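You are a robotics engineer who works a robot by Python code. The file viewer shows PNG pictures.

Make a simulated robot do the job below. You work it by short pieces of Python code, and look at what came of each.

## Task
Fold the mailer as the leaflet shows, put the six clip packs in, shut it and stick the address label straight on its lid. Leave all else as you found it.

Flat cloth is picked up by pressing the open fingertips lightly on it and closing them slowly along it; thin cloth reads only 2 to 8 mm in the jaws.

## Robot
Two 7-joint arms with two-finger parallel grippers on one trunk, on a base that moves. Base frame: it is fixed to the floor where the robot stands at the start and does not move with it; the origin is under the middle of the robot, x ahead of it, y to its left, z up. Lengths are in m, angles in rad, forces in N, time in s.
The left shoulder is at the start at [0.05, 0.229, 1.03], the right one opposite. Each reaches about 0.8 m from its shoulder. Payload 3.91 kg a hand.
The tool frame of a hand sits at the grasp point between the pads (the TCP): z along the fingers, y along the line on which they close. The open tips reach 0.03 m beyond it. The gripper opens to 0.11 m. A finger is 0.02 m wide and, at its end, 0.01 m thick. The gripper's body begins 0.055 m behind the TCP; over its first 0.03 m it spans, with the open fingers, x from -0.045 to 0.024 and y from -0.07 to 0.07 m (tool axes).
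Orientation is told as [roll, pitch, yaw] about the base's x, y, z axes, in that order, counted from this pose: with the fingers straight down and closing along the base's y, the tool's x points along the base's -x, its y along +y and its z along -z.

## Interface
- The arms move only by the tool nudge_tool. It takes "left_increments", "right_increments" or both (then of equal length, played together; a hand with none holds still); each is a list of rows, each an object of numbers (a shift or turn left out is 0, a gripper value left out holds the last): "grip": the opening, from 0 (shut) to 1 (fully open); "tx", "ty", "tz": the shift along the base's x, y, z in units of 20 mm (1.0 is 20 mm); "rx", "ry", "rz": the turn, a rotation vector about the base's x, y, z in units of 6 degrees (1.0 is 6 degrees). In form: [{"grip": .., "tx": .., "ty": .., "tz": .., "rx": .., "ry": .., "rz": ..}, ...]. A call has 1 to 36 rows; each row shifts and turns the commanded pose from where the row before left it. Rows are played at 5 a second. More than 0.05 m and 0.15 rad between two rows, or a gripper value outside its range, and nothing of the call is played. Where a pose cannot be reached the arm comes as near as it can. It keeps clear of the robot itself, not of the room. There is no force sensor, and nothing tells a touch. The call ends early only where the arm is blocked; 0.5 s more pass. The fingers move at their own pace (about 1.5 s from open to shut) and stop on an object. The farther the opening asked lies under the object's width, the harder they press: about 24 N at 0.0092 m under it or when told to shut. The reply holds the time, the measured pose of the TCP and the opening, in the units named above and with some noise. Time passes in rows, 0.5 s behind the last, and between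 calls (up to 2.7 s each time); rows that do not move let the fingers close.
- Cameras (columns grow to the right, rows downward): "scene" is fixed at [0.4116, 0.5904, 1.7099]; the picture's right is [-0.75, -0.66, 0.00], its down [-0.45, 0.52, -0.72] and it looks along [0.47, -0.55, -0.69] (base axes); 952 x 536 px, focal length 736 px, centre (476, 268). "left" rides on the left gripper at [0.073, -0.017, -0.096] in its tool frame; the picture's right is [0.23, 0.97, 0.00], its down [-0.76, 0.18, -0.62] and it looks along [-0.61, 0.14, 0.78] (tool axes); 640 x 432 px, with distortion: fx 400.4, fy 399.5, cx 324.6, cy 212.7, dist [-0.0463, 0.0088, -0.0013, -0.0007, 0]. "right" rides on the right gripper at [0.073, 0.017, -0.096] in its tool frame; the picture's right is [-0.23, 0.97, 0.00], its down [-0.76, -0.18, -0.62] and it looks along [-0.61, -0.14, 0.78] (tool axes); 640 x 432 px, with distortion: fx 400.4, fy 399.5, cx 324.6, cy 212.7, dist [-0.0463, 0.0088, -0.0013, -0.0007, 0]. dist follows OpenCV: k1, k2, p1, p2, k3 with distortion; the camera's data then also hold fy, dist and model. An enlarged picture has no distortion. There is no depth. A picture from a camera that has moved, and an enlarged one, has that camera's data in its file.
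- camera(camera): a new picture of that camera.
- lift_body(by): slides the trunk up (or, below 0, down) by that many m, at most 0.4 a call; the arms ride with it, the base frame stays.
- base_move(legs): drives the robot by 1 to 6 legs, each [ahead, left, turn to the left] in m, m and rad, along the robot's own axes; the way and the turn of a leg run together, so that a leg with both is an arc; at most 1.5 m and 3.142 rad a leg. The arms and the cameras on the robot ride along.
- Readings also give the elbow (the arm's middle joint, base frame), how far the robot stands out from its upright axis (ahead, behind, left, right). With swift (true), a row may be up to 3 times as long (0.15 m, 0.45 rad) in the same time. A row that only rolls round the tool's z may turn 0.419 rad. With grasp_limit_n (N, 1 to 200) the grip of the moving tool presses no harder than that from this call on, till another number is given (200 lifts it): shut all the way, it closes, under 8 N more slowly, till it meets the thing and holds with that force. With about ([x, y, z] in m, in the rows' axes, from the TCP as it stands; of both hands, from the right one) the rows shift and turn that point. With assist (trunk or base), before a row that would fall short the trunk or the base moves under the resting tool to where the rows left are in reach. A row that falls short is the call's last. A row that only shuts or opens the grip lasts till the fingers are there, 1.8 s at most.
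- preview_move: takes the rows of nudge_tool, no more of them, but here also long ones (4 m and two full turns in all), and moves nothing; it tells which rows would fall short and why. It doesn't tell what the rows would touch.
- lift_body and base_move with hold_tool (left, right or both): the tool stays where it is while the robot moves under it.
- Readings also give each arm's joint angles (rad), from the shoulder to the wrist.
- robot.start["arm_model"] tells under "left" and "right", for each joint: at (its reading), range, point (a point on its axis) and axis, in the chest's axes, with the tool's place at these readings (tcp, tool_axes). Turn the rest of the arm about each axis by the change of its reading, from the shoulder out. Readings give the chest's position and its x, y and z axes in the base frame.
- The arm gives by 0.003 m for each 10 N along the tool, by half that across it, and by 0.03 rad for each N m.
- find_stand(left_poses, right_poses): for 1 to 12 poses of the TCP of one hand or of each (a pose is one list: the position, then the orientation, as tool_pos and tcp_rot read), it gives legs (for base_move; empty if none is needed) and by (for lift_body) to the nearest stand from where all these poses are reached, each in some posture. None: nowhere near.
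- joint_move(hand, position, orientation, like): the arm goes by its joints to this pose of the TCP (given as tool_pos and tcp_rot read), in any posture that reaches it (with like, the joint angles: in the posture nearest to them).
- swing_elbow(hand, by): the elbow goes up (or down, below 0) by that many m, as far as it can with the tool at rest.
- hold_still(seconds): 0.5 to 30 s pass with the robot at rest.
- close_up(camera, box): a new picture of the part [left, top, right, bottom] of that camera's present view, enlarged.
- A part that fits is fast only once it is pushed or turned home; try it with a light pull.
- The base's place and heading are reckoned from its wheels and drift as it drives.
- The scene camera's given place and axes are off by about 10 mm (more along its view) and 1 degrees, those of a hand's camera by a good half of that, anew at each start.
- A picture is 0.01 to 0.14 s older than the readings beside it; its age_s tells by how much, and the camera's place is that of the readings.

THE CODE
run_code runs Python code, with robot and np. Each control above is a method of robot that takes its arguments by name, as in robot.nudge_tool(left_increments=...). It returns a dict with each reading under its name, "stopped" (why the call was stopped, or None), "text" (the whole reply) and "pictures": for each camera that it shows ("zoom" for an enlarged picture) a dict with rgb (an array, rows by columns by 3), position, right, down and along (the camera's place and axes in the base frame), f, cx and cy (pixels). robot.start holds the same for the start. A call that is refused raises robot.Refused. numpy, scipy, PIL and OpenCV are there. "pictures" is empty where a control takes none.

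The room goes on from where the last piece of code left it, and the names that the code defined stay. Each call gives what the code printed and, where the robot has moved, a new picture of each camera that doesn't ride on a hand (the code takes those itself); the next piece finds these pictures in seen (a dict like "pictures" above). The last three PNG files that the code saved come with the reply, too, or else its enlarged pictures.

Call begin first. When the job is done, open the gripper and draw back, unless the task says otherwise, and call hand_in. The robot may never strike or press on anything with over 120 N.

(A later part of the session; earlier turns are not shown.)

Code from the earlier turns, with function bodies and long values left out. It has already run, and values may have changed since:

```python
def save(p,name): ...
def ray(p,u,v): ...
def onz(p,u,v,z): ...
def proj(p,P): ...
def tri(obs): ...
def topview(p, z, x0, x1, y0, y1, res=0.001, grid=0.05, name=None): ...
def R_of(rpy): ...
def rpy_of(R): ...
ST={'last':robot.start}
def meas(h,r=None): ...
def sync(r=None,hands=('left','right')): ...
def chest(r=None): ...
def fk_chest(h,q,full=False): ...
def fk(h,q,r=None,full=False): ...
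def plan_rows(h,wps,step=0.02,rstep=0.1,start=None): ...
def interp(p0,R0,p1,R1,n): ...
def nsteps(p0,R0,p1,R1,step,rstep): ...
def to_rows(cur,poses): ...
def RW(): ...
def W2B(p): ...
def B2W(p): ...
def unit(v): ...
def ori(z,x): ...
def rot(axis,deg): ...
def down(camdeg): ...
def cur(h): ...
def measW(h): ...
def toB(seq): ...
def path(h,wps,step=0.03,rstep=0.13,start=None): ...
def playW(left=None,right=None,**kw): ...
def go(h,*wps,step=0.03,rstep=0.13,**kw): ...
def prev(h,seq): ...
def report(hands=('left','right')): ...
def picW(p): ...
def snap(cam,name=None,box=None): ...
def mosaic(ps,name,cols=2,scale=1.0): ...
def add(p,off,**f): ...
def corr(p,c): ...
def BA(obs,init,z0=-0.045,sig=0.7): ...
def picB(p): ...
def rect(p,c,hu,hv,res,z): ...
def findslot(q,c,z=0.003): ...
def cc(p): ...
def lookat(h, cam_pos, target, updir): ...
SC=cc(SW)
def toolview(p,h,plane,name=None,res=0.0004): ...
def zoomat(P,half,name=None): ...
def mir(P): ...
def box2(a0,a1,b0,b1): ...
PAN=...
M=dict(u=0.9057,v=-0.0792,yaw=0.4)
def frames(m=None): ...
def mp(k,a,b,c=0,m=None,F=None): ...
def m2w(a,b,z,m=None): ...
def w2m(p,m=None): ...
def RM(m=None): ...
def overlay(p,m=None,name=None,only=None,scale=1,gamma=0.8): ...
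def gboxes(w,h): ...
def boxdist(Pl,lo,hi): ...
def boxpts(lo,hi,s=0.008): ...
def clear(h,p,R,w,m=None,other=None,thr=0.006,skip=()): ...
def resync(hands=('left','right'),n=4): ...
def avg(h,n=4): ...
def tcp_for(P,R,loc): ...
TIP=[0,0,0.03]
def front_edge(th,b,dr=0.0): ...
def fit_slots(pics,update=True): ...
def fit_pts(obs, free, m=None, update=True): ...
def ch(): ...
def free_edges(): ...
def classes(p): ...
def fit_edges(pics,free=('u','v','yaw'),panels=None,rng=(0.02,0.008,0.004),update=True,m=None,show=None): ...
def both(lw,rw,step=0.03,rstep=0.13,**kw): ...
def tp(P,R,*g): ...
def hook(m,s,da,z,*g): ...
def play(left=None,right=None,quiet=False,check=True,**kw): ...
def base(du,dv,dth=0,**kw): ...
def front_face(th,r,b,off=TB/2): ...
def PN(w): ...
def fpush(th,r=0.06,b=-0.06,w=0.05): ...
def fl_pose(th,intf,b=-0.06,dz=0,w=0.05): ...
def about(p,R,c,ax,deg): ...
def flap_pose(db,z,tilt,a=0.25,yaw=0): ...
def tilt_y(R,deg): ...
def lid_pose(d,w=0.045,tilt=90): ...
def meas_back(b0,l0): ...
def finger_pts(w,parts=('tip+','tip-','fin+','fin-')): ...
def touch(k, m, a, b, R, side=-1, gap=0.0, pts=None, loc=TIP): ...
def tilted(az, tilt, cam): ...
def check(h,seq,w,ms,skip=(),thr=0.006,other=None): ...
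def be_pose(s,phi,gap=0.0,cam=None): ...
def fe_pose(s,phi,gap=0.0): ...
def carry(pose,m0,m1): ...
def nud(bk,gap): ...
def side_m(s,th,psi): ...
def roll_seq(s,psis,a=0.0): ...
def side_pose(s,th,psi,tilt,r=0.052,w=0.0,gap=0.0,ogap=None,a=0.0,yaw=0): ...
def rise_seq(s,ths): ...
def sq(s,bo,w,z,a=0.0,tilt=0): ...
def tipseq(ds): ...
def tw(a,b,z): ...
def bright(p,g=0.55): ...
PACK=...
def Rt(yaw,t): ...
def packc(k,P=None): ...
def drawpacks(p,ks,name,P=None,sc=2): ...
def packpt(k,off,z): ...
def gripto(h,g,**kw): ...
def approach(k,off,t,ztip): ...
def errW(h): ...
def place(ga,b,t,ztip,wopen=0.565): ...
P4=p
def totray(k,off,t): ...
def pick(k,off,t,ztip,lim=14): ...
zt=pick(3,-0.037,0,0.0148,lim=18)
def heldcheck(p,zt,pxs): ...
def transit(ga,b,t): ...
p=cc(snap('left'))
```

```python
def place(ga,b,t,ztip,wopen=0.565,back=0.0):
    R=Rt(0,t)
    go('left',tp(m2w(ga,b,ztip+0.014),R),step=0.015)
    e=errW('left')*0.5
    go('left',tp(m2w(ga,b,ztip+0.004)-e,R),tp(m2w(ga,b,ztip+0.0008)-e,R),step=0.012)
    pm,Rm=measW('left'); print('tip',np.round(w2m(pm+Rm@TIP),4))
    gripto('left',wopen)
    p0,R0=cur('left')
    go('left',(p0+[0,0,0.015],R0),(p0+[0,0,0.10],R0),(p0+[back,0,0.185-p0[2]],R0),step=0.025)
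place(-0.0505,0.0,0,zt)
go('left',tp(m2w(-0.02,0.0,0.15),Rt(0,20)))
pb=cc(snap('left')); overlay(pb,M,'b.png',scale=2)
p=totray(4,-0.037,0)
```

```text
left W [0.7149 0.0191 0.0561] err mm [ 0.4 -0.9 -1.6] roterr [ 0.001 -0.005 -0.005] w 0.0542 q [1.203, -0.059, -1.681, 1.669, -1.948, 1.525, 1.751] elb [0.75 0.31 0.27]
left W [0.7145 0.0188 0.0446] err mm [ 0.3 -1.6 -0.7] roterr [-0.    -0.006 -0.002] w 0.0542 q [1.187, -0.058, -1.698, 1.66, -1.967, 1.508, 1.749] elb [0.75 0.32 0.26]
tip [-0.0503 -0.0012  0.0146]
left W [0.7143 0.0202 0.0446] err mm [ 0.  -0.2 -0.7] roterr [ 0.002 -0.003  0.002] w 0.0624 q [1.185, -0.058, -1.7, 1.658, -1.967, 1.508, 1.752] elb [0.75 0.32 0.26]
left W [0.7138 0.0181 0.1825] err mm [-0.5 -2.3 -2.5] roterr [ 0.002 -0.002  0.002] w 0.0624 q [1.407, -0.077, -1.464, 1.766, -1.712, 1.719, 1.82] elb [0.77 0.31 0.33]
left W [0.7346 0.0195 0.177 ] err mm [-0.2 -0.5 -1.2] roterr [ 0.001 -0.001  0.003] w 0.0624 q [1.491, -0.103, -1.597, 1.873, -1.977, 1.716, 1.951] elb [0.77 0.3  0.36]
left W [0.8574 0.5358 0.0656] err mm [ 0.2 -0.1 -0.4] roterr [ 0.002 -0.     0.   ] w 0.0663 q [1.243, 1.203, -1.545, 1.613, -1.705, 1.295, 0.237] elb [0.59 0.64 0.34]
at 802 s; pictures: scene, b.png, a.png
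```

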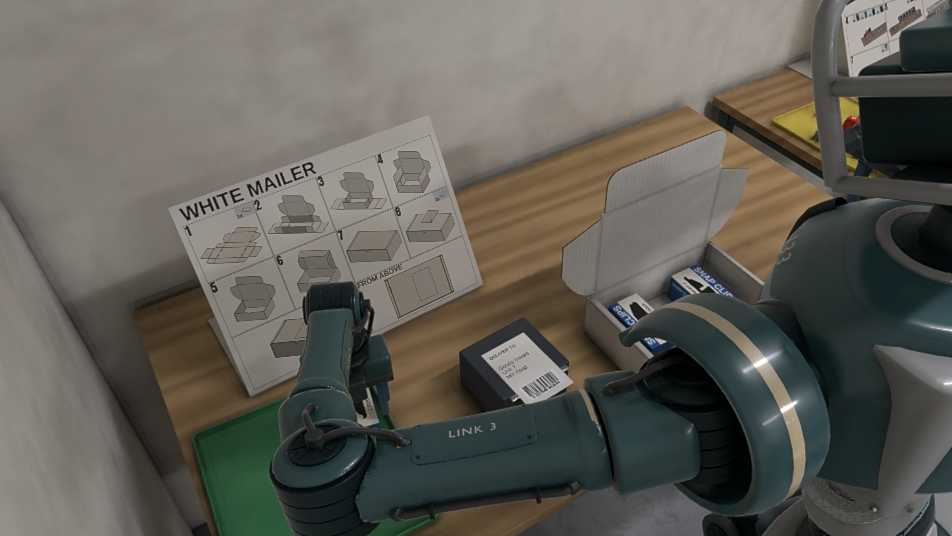

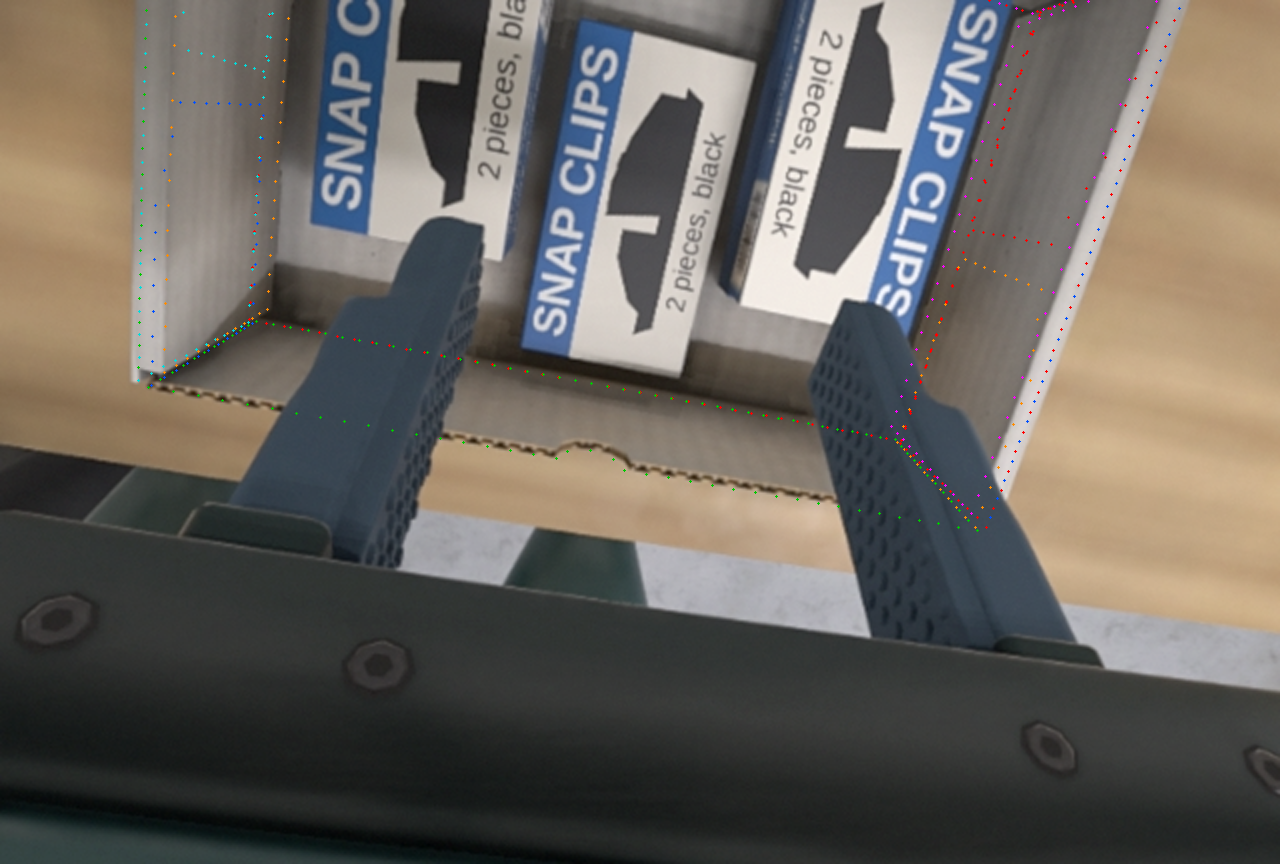

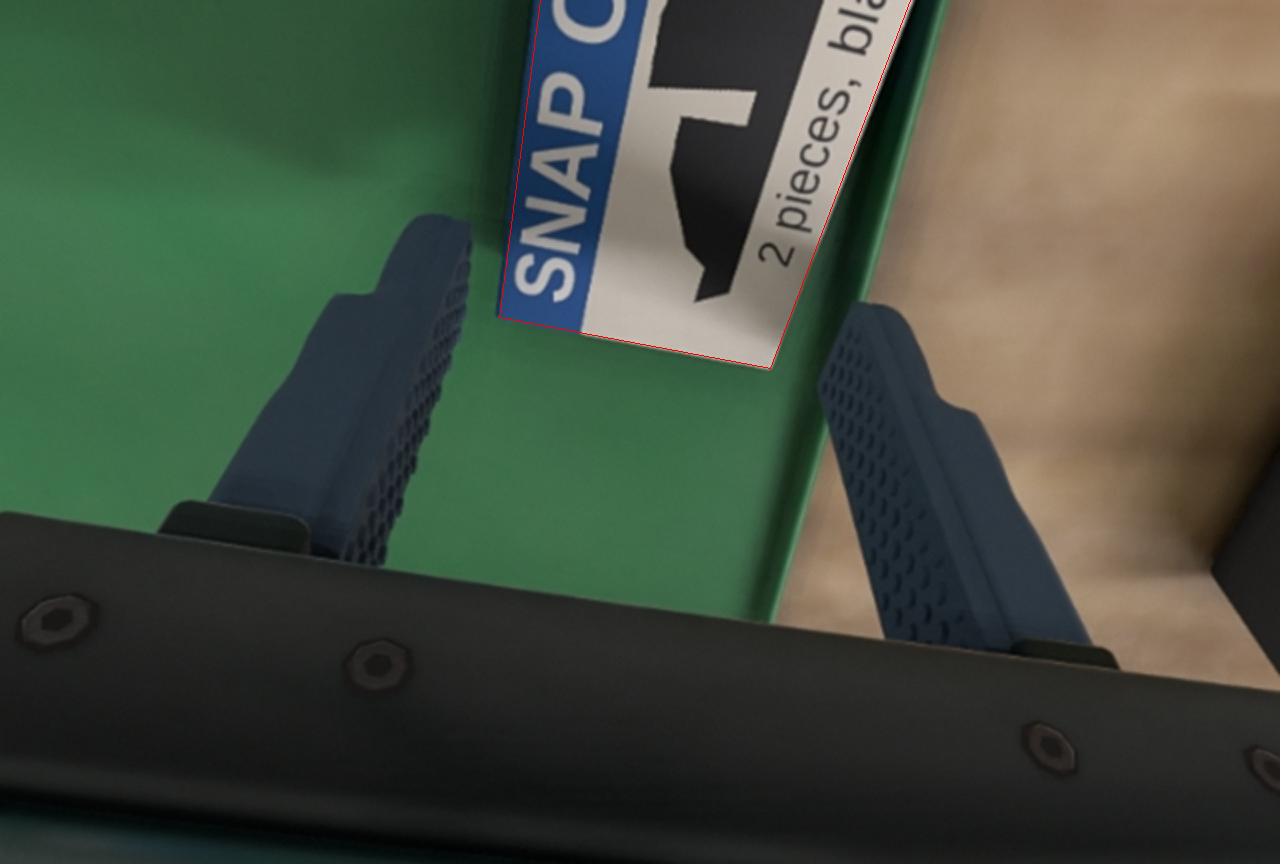

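```python
PACK[4]=(0.8935,0.5305,-10.7)
zt=pick(4,-0.040,0,0.0152,lim=18)
pa=cc(snap('left','b.png'))
transit(-0.0505,0.0,0)
p=cc(snap('left')); overlay(p,M,'a.png',scale=2)
```

```text
left W [0.8542 0.5382 0.0465] err mm [ 0.1  0.3 -2.9] roterr [ 0.002 -0.     0.   ] w 0.0663 q [1.21, 1.197, -1.553, 1.597, -1.716, 1.255, 0.23] elb [0.59 0.64 0.33]
left W [0.8537 0.5382 0.0457] err mm [-0.4  0.3 -0.7] roterr [ 0.002 -0.001  0.   ] w 0.0663 q [1.206, 1.194, -1.555, 1.592, -1.717, 1.25, 0.23] elb [0.59 0.63 0.33]
tip [0.8537 0.5382 0.0157] want [0.8542 0.5379 0.0152]
left W [0.8535 0.5383 0.0456] err mm [-0.6  0.5 -0.8] roterr [ 0.002 -0.     0.   ] w 0.0543 q [1.206, 1.194, -1.555, 1.592, -1.717, 1.25, 0.23] elb [0.59 0.63 0.33]
left W [0.8533 0.5384 0.0756] err mm [-0.9  0.6 -0.8] roterr [ 0.002 -0.     0.   ] w 0.0544 q [1.309, 1.223, -1.593, 1.635, -1.681, 1.309, 0.237] elb [0.58 0.64 0.35]
left W [0.714  0.0208 0.1291] err mm [-0.5  0.8 -0.9] roterr [ 0.003 -0.002 -0.002] w 0.0544 q [1.389, -0.059, -1.62, 1.752, -1.756, 1.571, 1.812] elb [0.76 0.31 0.33]
at 811 s; pictures: scene, b.png, a.png
```

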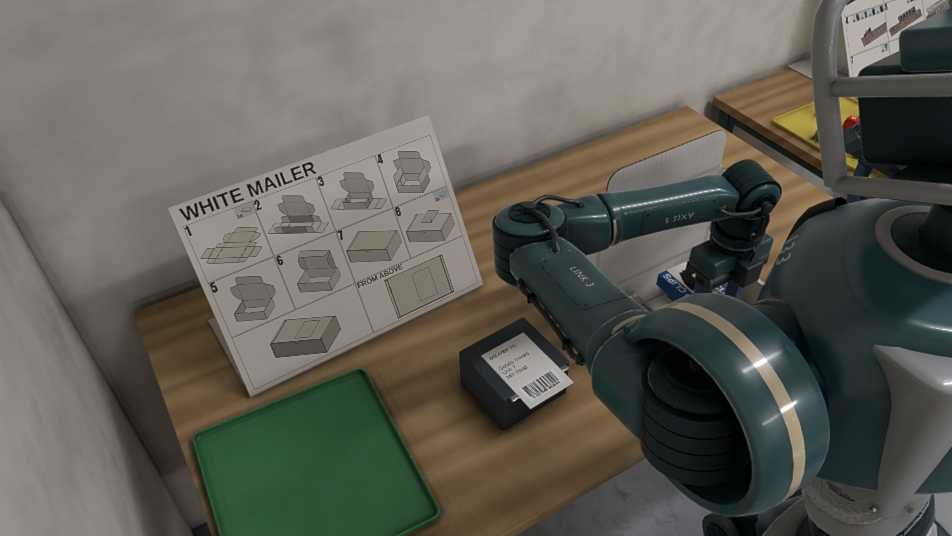

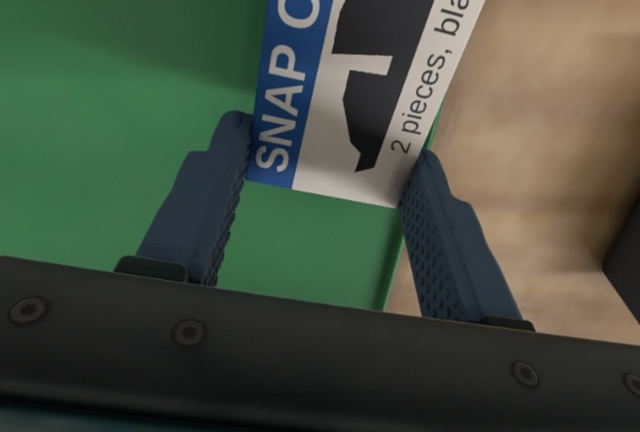

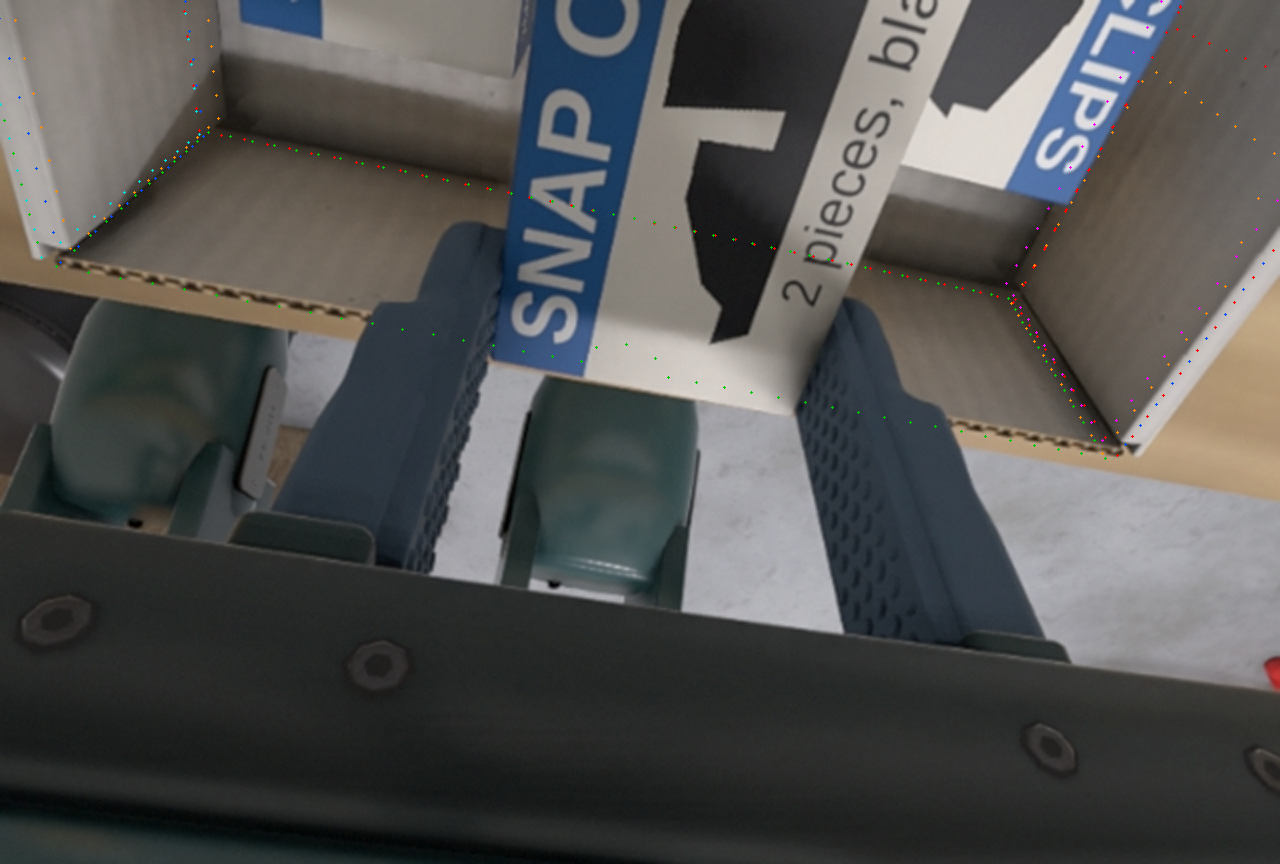

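```python
place(-0.0500,0.0,0,zt+0.0235)
go('left',tp(m2w(0.0,0.0,0.17),Rt(0,28),1.0))
P6=cc(snap('left')); overlay(P6,M,'a.png',scale=2)
```

```text
left W [0.7154 0.0191 0.0826] err mm [ 0.4 -0.9 -0.6] roterr [ 0.003 -0.    -0.002] w 0.0544 q [1.318, -0.066, -1.7, 1.703, -1.836, 1.499, 1.789] elb [0.76 0.32 0.3 ]
left W [0.7145 0.0203 0.0693] err mm [-0.3 -0.2 -1. ] roterr [ 0.003 -0.    -0.002] w 0.0544 q [1.299, -0.063, -1.723, 1.693, -1.857, 1.478, 1.785] elb [0.76 0.32 0.29]
tip [-0.0505  0.0003  0.0393]
left W [0.7144 0.0202 0.0694] err mm [-0.4 -0.2 -0.9] roterr [ 0.003 -0.    -0.002] w 0.0621 q [1.299, -0.063, -1.723, 1.695, -1.857, 1.478, 1.785] elb [0.76 0.32 0.29]
left W [0.7145 0.0216 0.1848] err mm [-0.3  1.2 -0.2] roterr [ 0.003 -0.    -0.001] w 0.0621 q [1.473, -0.061, -1.513, 1.775, -1.653, 1.656, 1.826] elb [0.77 0.32 0.35]
left W [0.7511 0.0212 0.1954] err mm [ 0.2  1.2 -1.1] roterr [-0.001 -0.    -0.   ] w 0.1099 q [1.618, -0.113, -1.656, 1.902, -1.998, 1.679, 2.005] elb [0.77 0.3  0.39]
at 816 s; pictures: scene, a.png
```

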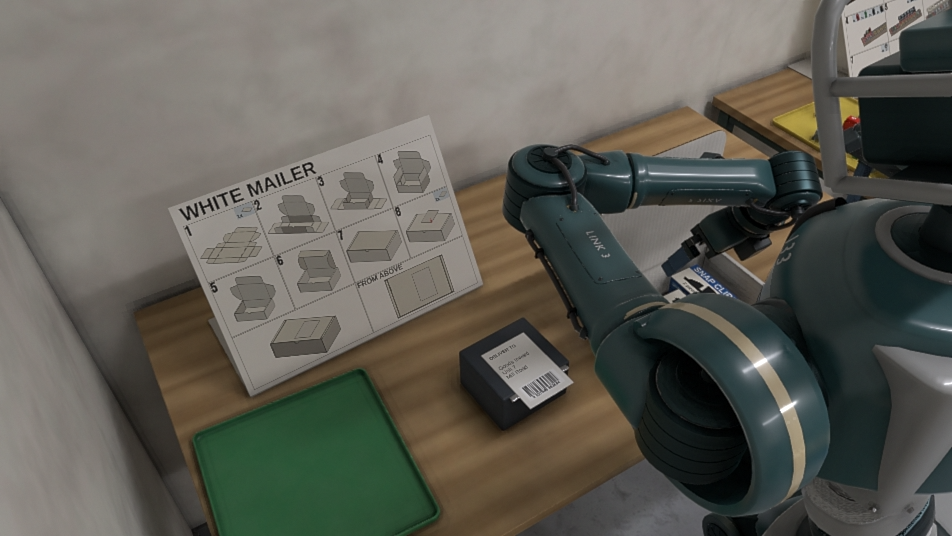

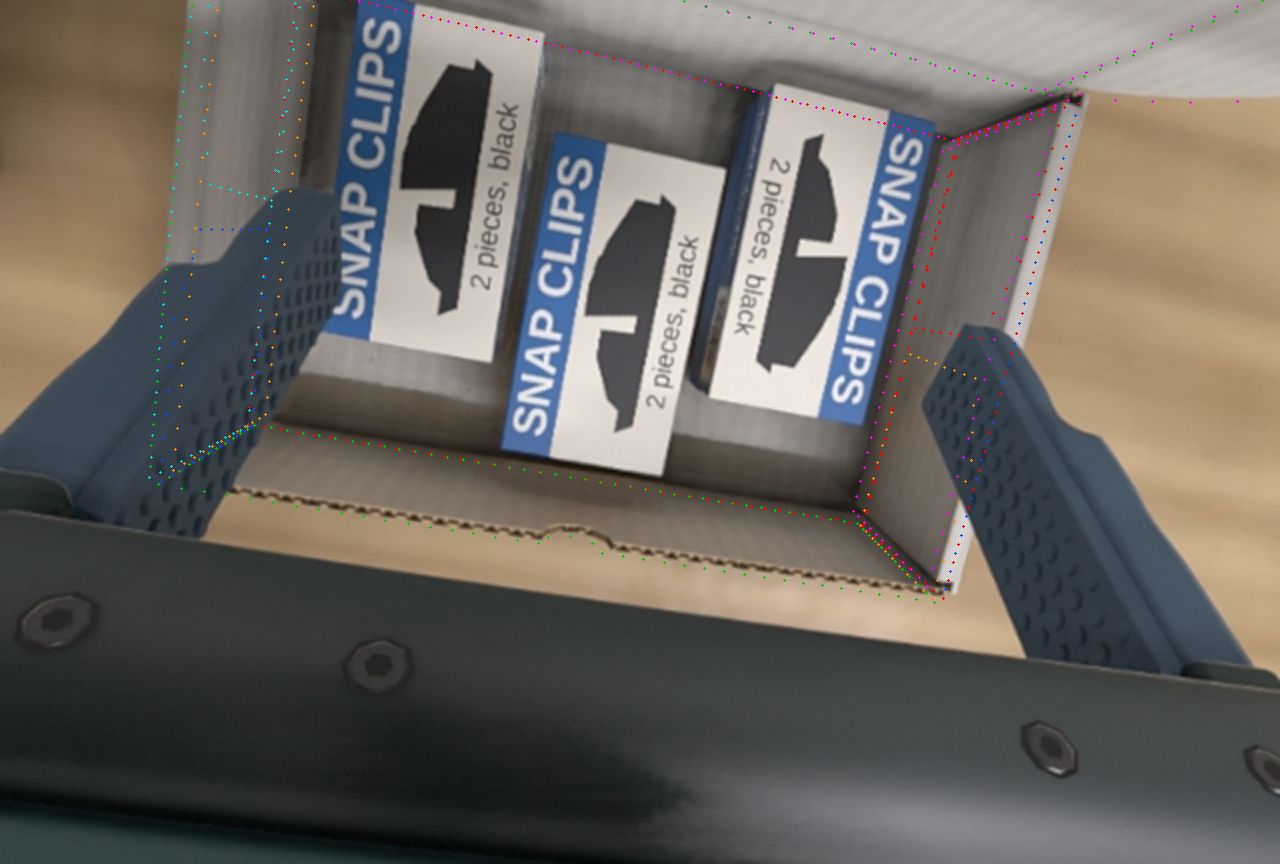

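```python
for k in ['lid','tuck','flL','flR','back']: print(k,PAN[k][:3],np.round(np.array(PAN[k][3]),4).tolist(),PAN[k][4:])
print({h:[j['range'] for j in robot.start['arm_model'][h]['joints']] if 'joints' in robot.start['arm_model'][h] else robot.start['arm_model'][h].keys() for h in ['left','right']})
```

```text
lid ('back', (0.1537, 0), (0, -1, 0)) [[0.1537, -0.1145], [0.3085, -0.1145], [0.3085, 0.1145], [0.1537, 0.1145]] ()
tuck ('lid', (0.3085, 0), (0, -1, 0)) [[0.3085, -0.11], [0.359, -0.11], [0.373, -0.104], [0.379, -0.09], [0.379, 0.09], [0.373, 0.104], [0.359, 0.11], [0.3085, 0.11]] ()
flL ('lid', (0, 0.113), (1, 0, 0)) [[0.157, 0.113], [0.163, 0.132], [0.175, 0.147], [0.192, 0.162], [0.222, 0.18], [0.28, 0.18], [0.302, 0.113]] ()
flR ('lid', (0, -0.113), (-1, 0, 0)) [[0.157, -0.113], [0.163, -0.132], [0.175, -0.147], [0.192, -0.162], [0.222, -0.18], [0.28, -0.18], [0.302, -0.113]] ()
back ('base', (0.0795, 0), (0, -1, 0)) [[0.0795, -0.123], [0.1537, -0.123], [0.1537, 0.123], [0.0795, 0.123]] ()
{'left': dict_keys(['at', 'range', 'point', 'axis', 'slides', 'tcp', 'tool_axes']), 'right': dict_keys(['at', 'range', 'point', 'axis', 'slides', 'tcp', 'tool_axes'])}
at 816 s; pictures: none, as the robot has not moved
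```

```python
print(robot.start['arm_model']['left']['range'],robot.start['arm_model']['right']['range'])
print(ST['last']['robot x, y, heading'], B2W(ST['last']['chest position']))
go('left',([0.74,0.20,0.24],Rt(0,20)),([0.76,0.50,0.24],Rt(0,0)))
base(-0.084,-0.19)
report()
s=SC if not callable(SC) else SC()
```

```text
[[-1.15192, 2.96706], [-0.40143, 2.56563], [-2.56563, 2.56563], [0.03491, 2.51327], [-2.86234, 2.86234], [-2.00713, 2.00713], [-3.00197, 3.00197]] [[-1.15192, 2.96706], [-0.40143, 2.56563], [-2.56563, 2.56563], [0.03491, 2.51327], [-2.86234, 2.86234], [-2.00713, 2.00713], [-3.00197, 3.00197]]
[0.4333, -0.0118, -0.313] [0.4146 0.1245 0.3798]
left W [0.7591 0.5022 0.2389] err mm [-0.9  2.2 -1.1] roterr [-0.002 -0.002 -0.002] w 0.1099 q [1.545, 1.489, -1.377, 2.117, -1.485, 1.712, 0.628] elb [0.51 0.66 0.38]
chest [ 0.3322 -0.0686  0.3821] heading 0.008000000000000007
left W [0.6758 0.3082 0.239 ] err mm [0. 0. 0.] roterr [0. 0. 0.] w 0.1099 q [1.545, 1.487, -1.377, 2.117, -1.487, 1.714, 0.63] elb [0.43 0.47 0.39]
right W [ 0.6255 -0.4591  0.2002] err mm [0. 0. 0.] roterr [0. 0. 0.] w 0.0387 q [1.194, 1.714, -1.19, 2.278, -1.522, 1.541, -0.988] elb [ 0.36 -0.61  0.4 ]
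at 825 s; pictures: scene
```

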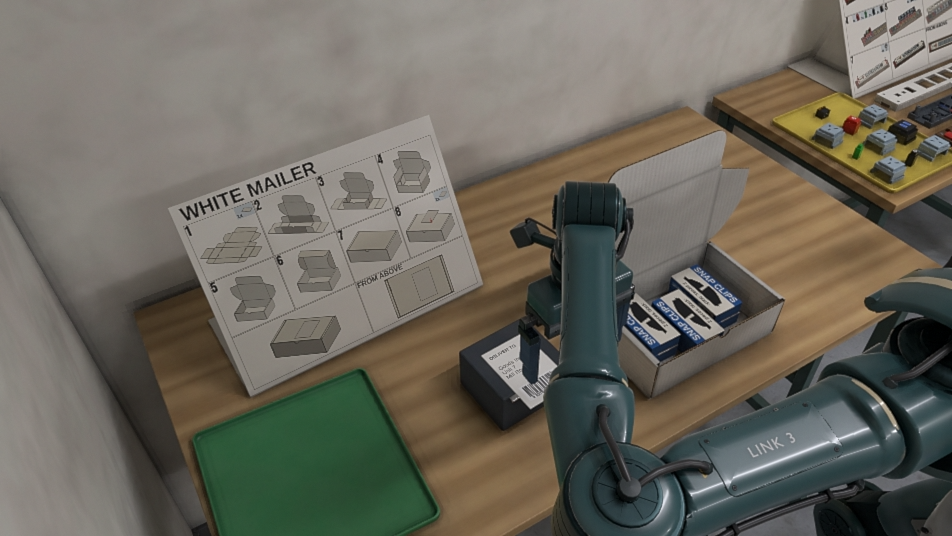

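```python
def flap_pose(k,m,tau,x=0.264,d=0.036,back=0.0,cam=1):
    Rk,t=frames(m)[k]; sg=1 if k=='flL' else -1
    es=Rk[:,0]; ed=sg*Rk[:,1]; c,s=np.cos(np.radians(tau)),np.sin(np.radians(tau))
    z=-c*es-s*ed; xx=cam*(c*ed-s*es); R=ori(z,xx)
    P=Rk@[x,sg*(0.113+d),0]+t-back*z
    return tp(P,R)
for h,k in [('left','flL'),('right','flR'),('left','flR')]:
  for tau in [15,25,35]:
    ms=[dict(M,**{k:a}) for a in np.arange(0,133,12)]
    seq=[flap_pose(k,m,tau) for m in ms]
    print(h,k,tau)
    check(h,seq,0.003,ms,skip=(k,),thr=0.012)
    pre=flap_pose(k,M,tau,back=0.08)
    p0,R0=cur(h)
    s0=path(h,[(p0+[0,0,0.32-p0[2]],R0),(pre[0]+[-0.1,0,0.03],pre[1]),pre],step=0.08,rstep=0.4)
    print(len(s0),prev(h,s0+seq))
```

```text
left flL 15
[0.812 0.119 0.217] {'side/tuck': 7.6}
[0.815 0.111 0.217] {'body/tuck': 0.9, 'side/tuck': 2.9}
[0.821 0.104 0.216] {'tip-/lid': 10.2, 'body/tuck': -7.7, 'side/tuck': -1.4}
8 left hand would fall short: row 14, 15, 16, 17, 18, 19, 20 (row 14: joint 3, 7 at its end (1 is at the shoulder); short by 0.012 m and 0.227 rad; another posture of the arm reaches the last pose; with assist the robot looks for a place from which the rows are in reach)
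left flL 25
[0.817 0.1   0.215] {'tip-/lid': 10.6, 'body/tuck': -1.0, 'side/tuck': 10.0}
9 left hand would fall short: row 15, 16, 17, 18, 19, 20, 21 (row 15: joint 3, 7 at its end (1 is at the shoulder); short by 0.013 m and 0.244 rad; another posture of the arm reaches the last pose; with assist the robot looks for a place from which the rows are in reach)
left flL 35
[0.814 0.097 0.212] {'tip-/lid': 11.2, 'body/tuck': 9.6}
9 left hand would fall short: row 14, 15, 16, 17, 18, 19, 20, 21 (row 14: joint 7 at its end (1 is at the shoulder); short by 0.006 m and 0.105 rad; another posture of the arm reaches the last pose; with assist the robot looks for a place from which the rows are in reach)
right flR 15
[ 0.812 -0.079  0.217] {'side/tuck': 7.6}
[ 0.815 -0.071  0.217] {'body/tuck': 0.9, 'side/tuck': 2.9}
[ 0.821 -0.064  0.216] {'tip+/lid': 10.1, 'body/tuck': -7.7, 'side/tuck': -1.4}
12 right hand would fall short: row 9, 10, 11, 12, 13, 14, 15, 16 (row 9: joint 6, 7 at its end (1 is at the shoulder); short by 0.003 m and 0.035 rad; another posture of the arm reaches the last pose; with assist the robot looks for a place from which the rows are in reach)
right flR 25
[ 0.817 -0.06   0.215] {'tip+/lid': 10.6, 'body/tuck': -1.0, 'side/tuck': 10.0}
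12 right hand would fall short: row 9, 10, 11, 12, 13, 14, 15, 16 (row 9: joint 7 at its end (1 is at the shoulder); short by 0.011 m and 0.105 rad; another posture of the arm reaches the last pose; with assist the robot looks for a place from which the rows are in reach)
right flR 35
[ 0.814 -0.057  0.212] {'tip+/lid': 11.2, 'body/tuck': 9.6}
12 right hand would fall short: row 9, 10, 11, 12, 13, 14, 15, 16 (row 9: joint 7 at its end (1 is at the shoulder); short by 0.017 m and 0.175 rad; another posture of the arm reaches the last pose; with assist the robot looks for a place from which the rows are in reach)
left flR 15
[ 0.812 -0.079  0.217] {'side/tuck': 7.6}
[ 0.815 -0.071  0.217] {'body/tuck': 0.9, 'side/tuck': 2.9}
[ 0.821 -0.064  0.216] {'tip+/lid': 10.1, 'body/tuck': -7.7, 'side/tuck': -1.4}
10 left hand would fall short: row 10 (row 10: joint 2 at its end (1 is at the shoulder); short by 0.019 m and 0.0 rad; another posture of the arm reaches the last pose; with assist the robot looks for a place from which the rows are in reach)
left flR 25
[ 0.817 -0.06   0.215] {'tip+/lid': 10.6, 'body/tuck': -1.0, 'side/tuck': 10.0}
11 left hand would fall short: row 10, 11, 12, 13 (row 10: joint 2, 6 at its end (1 is at the shoulder); short by 0.044 m and 0.0 rad; another posture of the arm reaches the last pose; with assist the robot looks for a place from which the rows are in reach)
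left flR 35
[ 0.814 -0.057  0.212] {'tip+/lid': 11.2, 'body/tuck': 9.6}
11 left hand would fall short: row 9, 10, 11, 12, 13, 14 (row 9: joint 2, 6 at its end (1 is at the shoulder); short by 0.042 m and 0.14 rad; another posture of the arm reaches the last pose; with assist the robot looks for a place from which the rows are in reach)
at 825 s; pictures: scene
```

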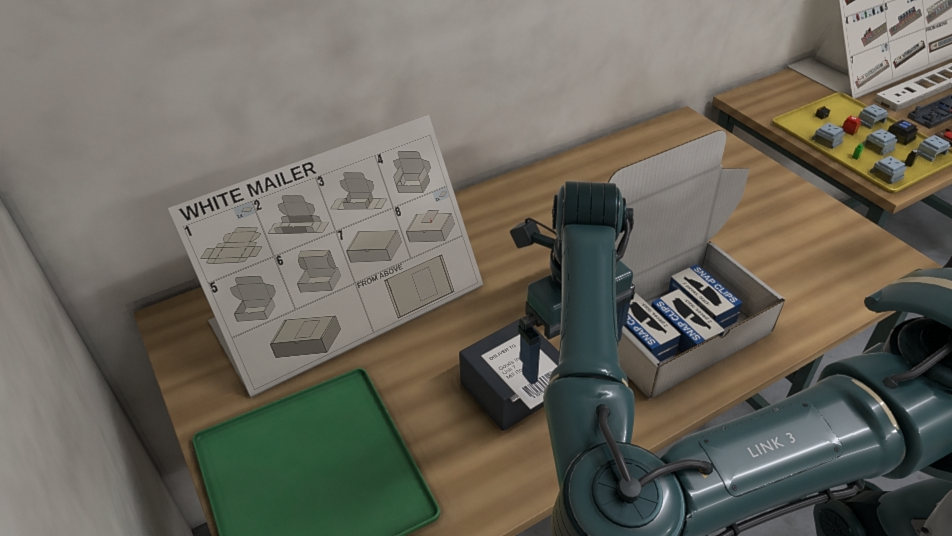

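```python
for h,k in [('left','flL'),('right','flR')]:
  for tau in [40,50,60]:
    ms=[dict(M,**{k:a}) for a in np.arange(0,133,12)]
    seq=[flap_pose(k,m,tau,x=0.262,d=0.038,cam=-1) for m in ms]
    print(h,k,tau)
    check(h,seq,0.003,ms,skip=(k,),thr=0.014)
    pre=flap_pose(k,M,tau,x=0.262,d=0.038,back=0.08,cam=-1)
    p0,R0=cur(h)
    s0=path(h,[(pre[0]+[-0.1,0,0.03],pre[1]),pre],step=0.08,rstep=0.4)
    print(len(s0),prev(h,s0+seq))
```

```text
left flL 40
[0.81  0.095 0.209] {'tip+/lid': 13.1}
7 every row is in reach
left flL 50
7 every row is in reach
left flL 60
7 every row is in reach
right flR 40
[ 0.81  -0.055  0.209] {'tip-/lid': 13.2}
6 every row is in reach
right flR 50
6 every row is in reach
right flR 60
6 every row is in reach
at 825 s; pictures: scene
```

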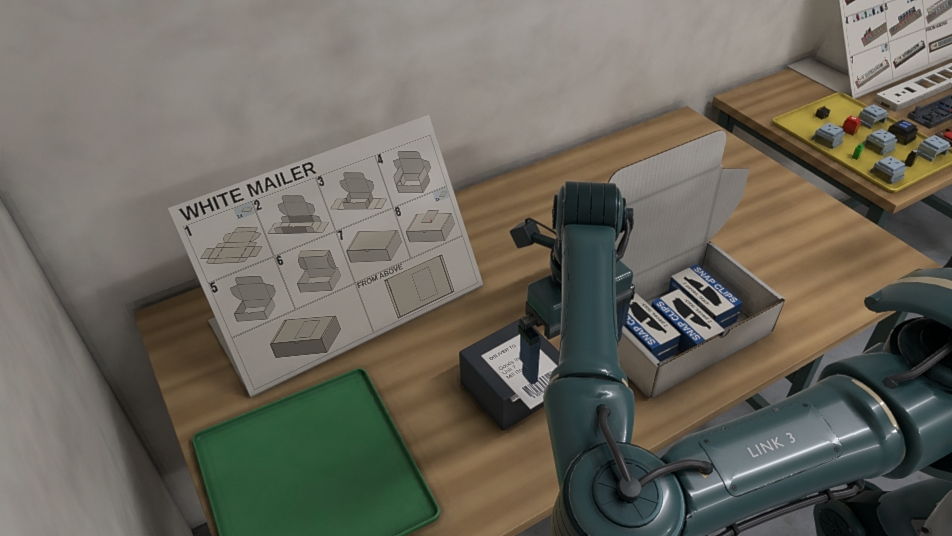

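```python
pl=lookat('left',[0.60,0.22,0.36],[0.78,0.04,0.08],[0,0,1]); pr=lookat('right',[0.60,-0.22,0.36],[0.78,0.0,0.08],[0,0,1])
print(pl[0],pl[1][:,2],pr[0],pr[1][:,2])
sl=path('left',[pl+(1.0,)]); sr=path('right',[([0.64,-0.35,0.26],cur('right')[1],1.0),pr])
check('left',sl,0.11,[M]*len(sl),thr=0.02); check('right',sr,0.11,[M]*len(sr),thr=0.02)
print(prev('left',sl),prev('right',sr))
```

```text
[0.6585 0.1615 0.2706] [ 0.6978 -0.6981 -0.1605] [ 0.6554 -0.1523  0.2753] [ 0.6295  0.7697 -0.1059]
left hand would fall short: row 7, 8, 9, 10, 11, 12, 13 (row 7: joint 4 at its end (1 is at the shoulder); short by 0.011 m and 0.122 rad; the last pose is in reach with the trunk moved by 0.05 m; with assist the robot looks for a place from which the rows are in reach) right hand would fall short: row 10, 11, 12, 13, 14, 15, 16, 17 (row 10: joint 4 at its end (1 is at the shoulder); short by 0.007 m and 0.052 rad; the last pose is in reach with the trunk moved by 0.1 m; with assist the robot looks for a place from which the rows are in reach)
at 825 s; pictures: scene
```

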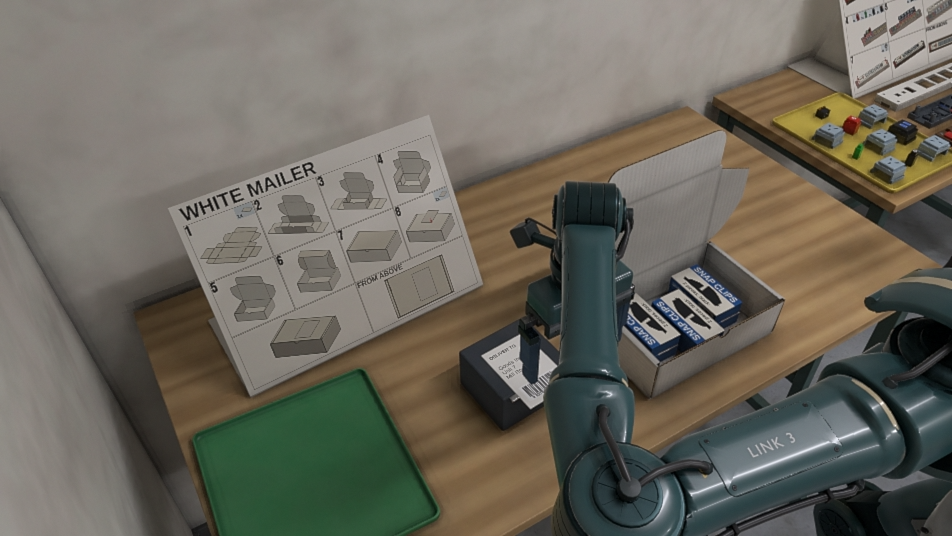

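```python
pl=lookat('left',[0.72,0.30,0.37],[0.79,0.07,0.06],[0,0,1]); pr=lookat('right',[0.72,-0.26,0.37],[0.79,-0.03,0.06],[0,0,1])
print(pl[0],pl[1][:,2],pr[0],pr[1][:,2])
sl=path('left',[pl+(1.0,)]); sr=path('right',[([0.66,-0.35,0.26],cur('right')[1],1.0),pr])
check('left',sl,0.11,[M]*len(sl),thr=0.02); check('right',sr,0.11,[M]*len(sr),thr=0.02)
a_,b_=prev('left',sl),prev('right',sr); print(a_,b_)
if 'every' in a_ and 'every' in b_:
    playW(left=sl); playW(right=sr)
    PL=cc(snap('left')); PR=cc(snap('right')); overlay(PL,M,'a.png',scale=2); overlay(PR,M,'b.png',scale=2)
```

```text
[0.742  0.2278 0.2744] [ 0.2827 -0.9294 -0.2371] [ 0.742  -0.1878  0.2744] [ 0.2827  0.9294 -0.2371]
every row is in reach every row is in reach
left W [0.7436 0.2305 0.2759] err mm [1.6 2.7 1.5] roterr [-0.006 -0.002  0.004] w 0.1099 q [1.525, 1.566, -1.724, 1.855, -0.209, 0.956, -1.873] elb [0.4  0.47 0.38]
right W [ 0.7419 -0.1871  0.2764] err mm [-0.1  0.7  2. ] roterr [0.001 0.    0.001] w 0.1099 q [0.859, 1.223, -0.972, 2.176, -0.887, 0.494, -1.182] elb [ 0.48 -0.58  0.31]
at 832 s; pictures: scene, a.png, b.png
```

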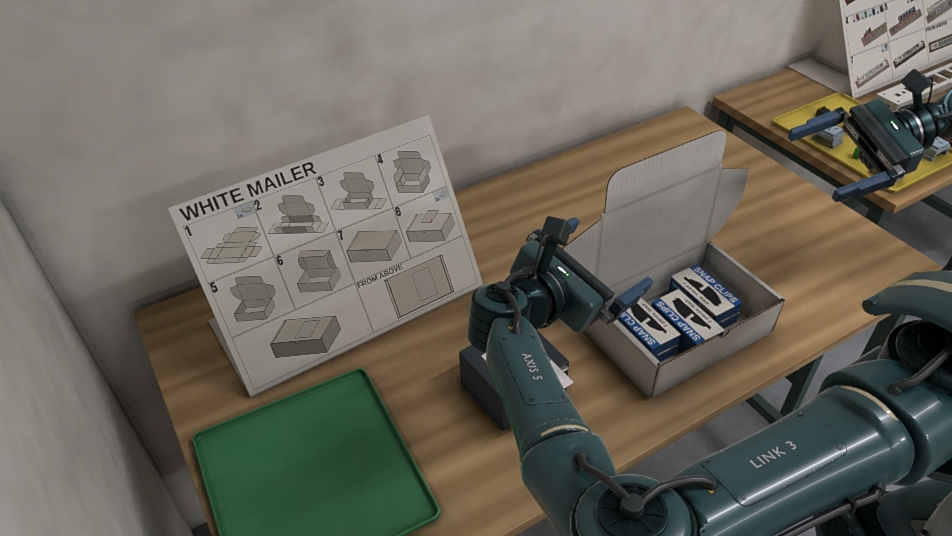

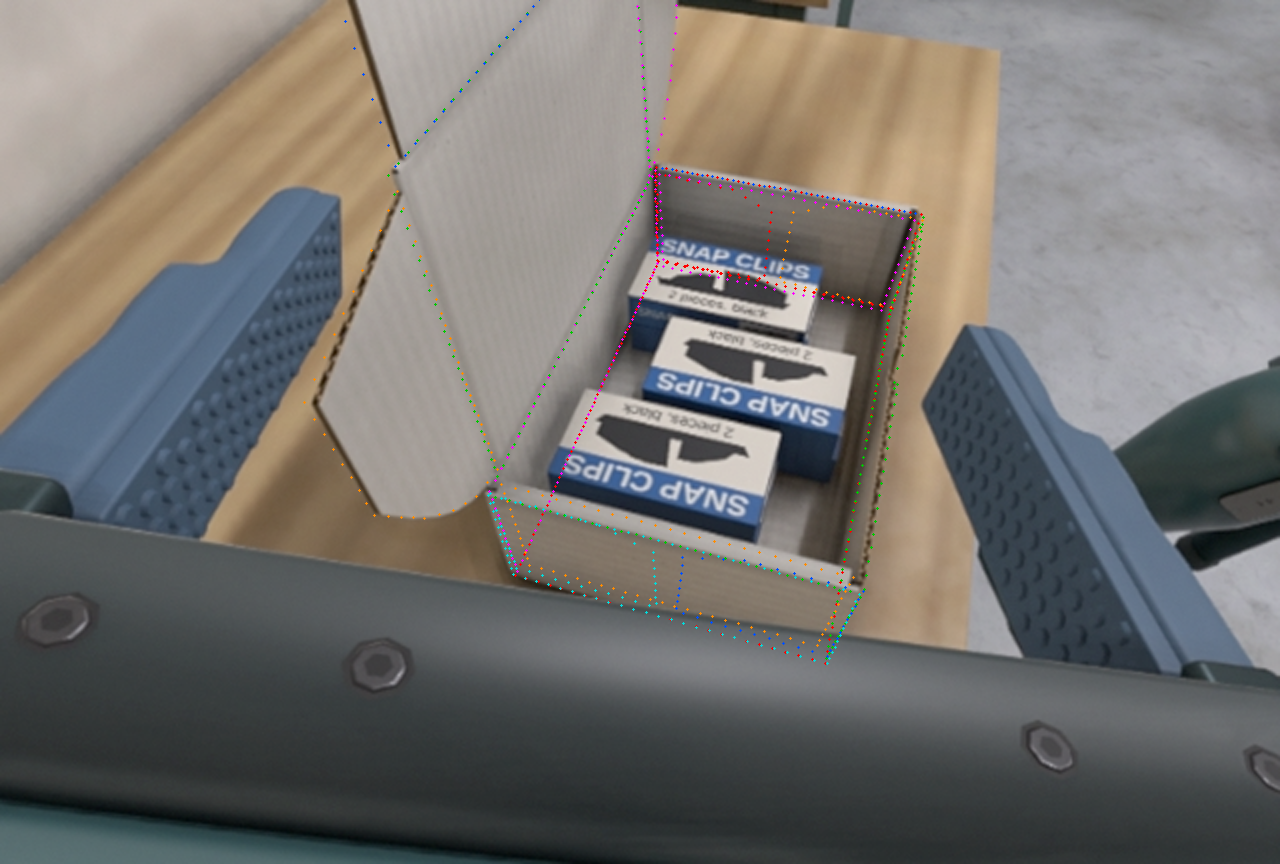

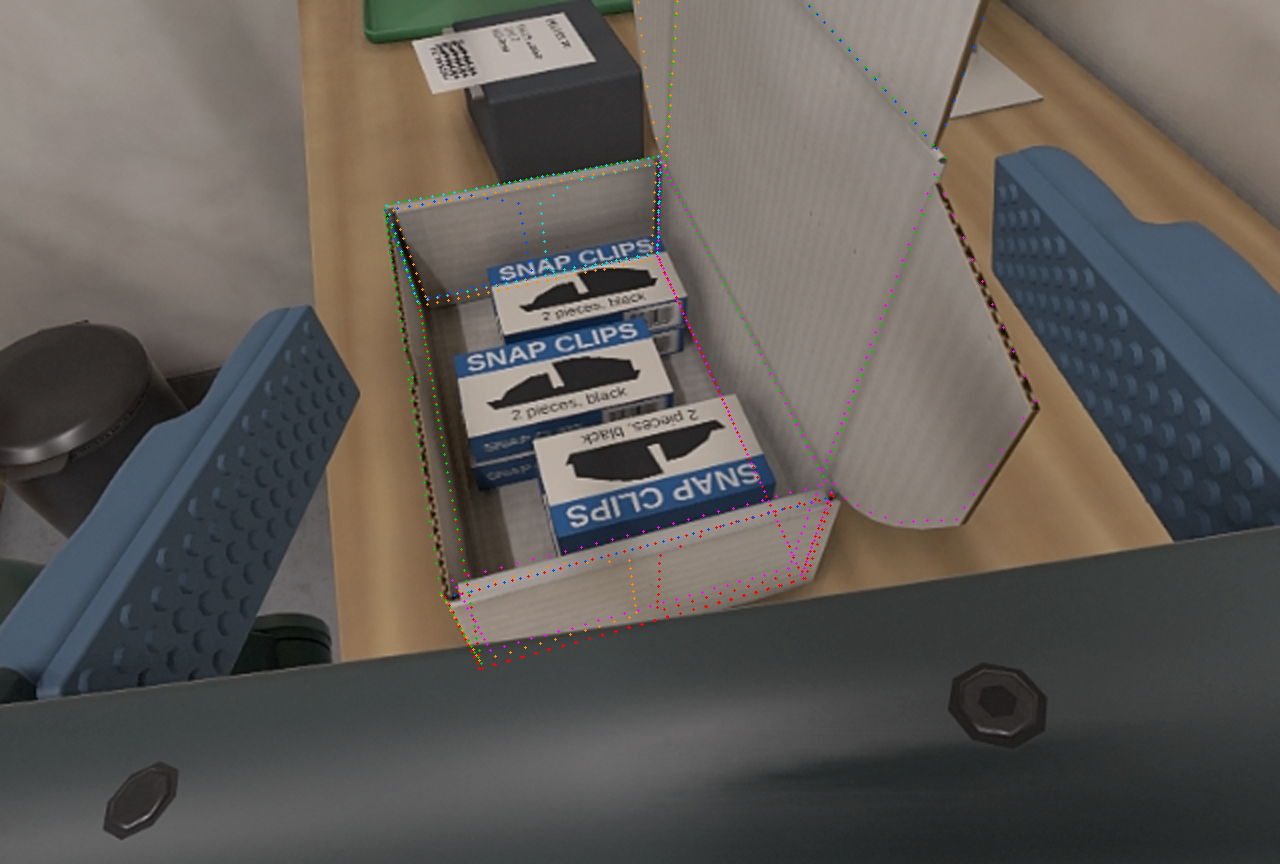

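```python
for k in ['stL','stR','outL','inL','front']: print(k,PAN[k][:3],np.round(np.array(PAN[k][3]),4).tolist())
```

```text
stL ('outL', (0, 0.2008), (1, 0, 0)) [[-0.077, 0.2008], [0.077, 0.2008], [0.077, 0.2075], [-0.077, 0.2075]]
stR ('outR', (0, -0.2008), (-1, 0, 0)) [[-0.077, -0.2008], [0.077, -0.2008], [0.077, -0.2075], [-0.077, -0.2075]]
outL ('base', (0, 0.1255), (1, 0, 0)) [[-0.0805, 0.1255], [0.0805, 0.1255], [0.0805, 0.2008], [-0.0805, 0.2008]]
inL ('stL', (0, 0.2075), (1, 0, 0)) [[-0.077, 0.2075], [0.077, 0.2075], [0.074, 0.281], [-0.074, 0.281]]
front ('base', (-0.0795, 0), (0, 1, 0)) [[-0.0795, -0.123], [-0.0795, 0.123], [-0.1547, 0.123], [-0.1547, 0.01], [-0.148, 0.007], [-0.1447, 0.0], [-0.148, -0.007], [-0.1547, -0.01], [-0.1547, -0.123]]
at 832 s; pictures: none, as the robot has not moved
```

```python
def h2(x,y): return ((x+.5)/2-.5,(y+.5)/2-.5)
obs=[(PL,'flL',0.28,0.18,0,*h2(316,404)),(PL,'flL',0.222,0.18,0,*h2(378,515)),(PL,'lid',0.3085,0.1145,0,*h2(397,168)),
(PR,'flR',0.28,-0.18,0,*h2(1037,408)),(PR,'flR',0.222,-0.18,0,*h2(966,522)),(PR,'lid',0.3085,-0.1145,0,*h2(940,157)),
(PL,'outL',-0.0805,0.2008,-0.0015,*h2(861,590)),(PL,'outR',-0.0805,-0.2008,-0.0015,*h2(919,209)),(PR,'outR',-0.0805,-0.2008,-0.0015,*h2(447,603)),(PR,'outL',-0.0805,0.2008,-0.0015,*h2(385,207)),
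(PL,'outL',0.0805,0.2008,-0.0015,*h2(487,493)),(PR,'outR',0.0805,-0.2008,-0.0015,*h2(839,497))]
M['front']=89
m=fit_pts(obs,('u','v','yaw','lid','back'),update=False)
m=fit_pts(obs,('u','v','yaw','lid'),update=True)
print(mp('lid',0.1537,0),mp('lid',0.3085,0),mp('flL',0.262,0.15),mp('flR',0.262,-0.15))
```

```text
{'u': 0.7654, 'v': 0.0181, 'yaw': 0.4146, 'lid': 2.0846, 'back': 86.8783} res mm [-0.3 -1.  -0.2 -1.   0.8  2.   0.1 -1.3 -0.9 -0.4  0.6  0.9 -0.3  0.7  0.1  0.3  1.3  1.   0.2 -0.8  0.7  1.  -0.1  1.5]
{'u': 0.7656, 'v': 0.0181, 'yaw': 0.4145, 'lid': -1.0165} res mm [-0.2 -1.   0.9 -0.7  0.3  1.9  0.1 -1.3 -1.9 -0.1  1.1  0.8 -0.5  0.7 -0.1  0.3  1.5  1.   0.4 -0.8  0.5  1.   0.   1.5]
[0.8465 0.0187 0.0757] [0.8522 0.0188 0.2304] [0.8494 0.1687 0.1839] [ 0.8516 -0.1313  0.1839]
at 832 s; pictures: none, as the robot has not moved
```

```python
FP=dict(tau=50,x=0.256,d=0.034,cam=-1)
pre=flap_pose('flL',M,back=0.07,**FP); g=flap_pose('flL',M,**FP)
p0,R0=cur('left')
sl=path('left',[(p0+[0.02,0.04,0.0],R0,0.3),(pre[0]+[0,0.01,0.01],pre[1]),pre,flap_pose('flL',M,back=0.03,**FP),g],step=0.02)
check('left',sl,0.033,[M]*len(sl),thr=0.008)
playW(left=sl)
p=cc(snap('left')); overlay(p,M,'a.png',scale=2)
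p=cc(snap('right')); overlay(p,M,'b.png',scale=2)
```

```text
left W [0.8505 0.1896 0.1984] err mm [0.7 0.9 1.2] roterr [-0.002  0.    -0.001] w 0.0332 q [1.587, 0.976, -1.826, 1.307, -0.588, 1.199, -1.518] elb [0.57 0.41 0.39]
at 835 s; pictures: scene, a.png, b.png
```

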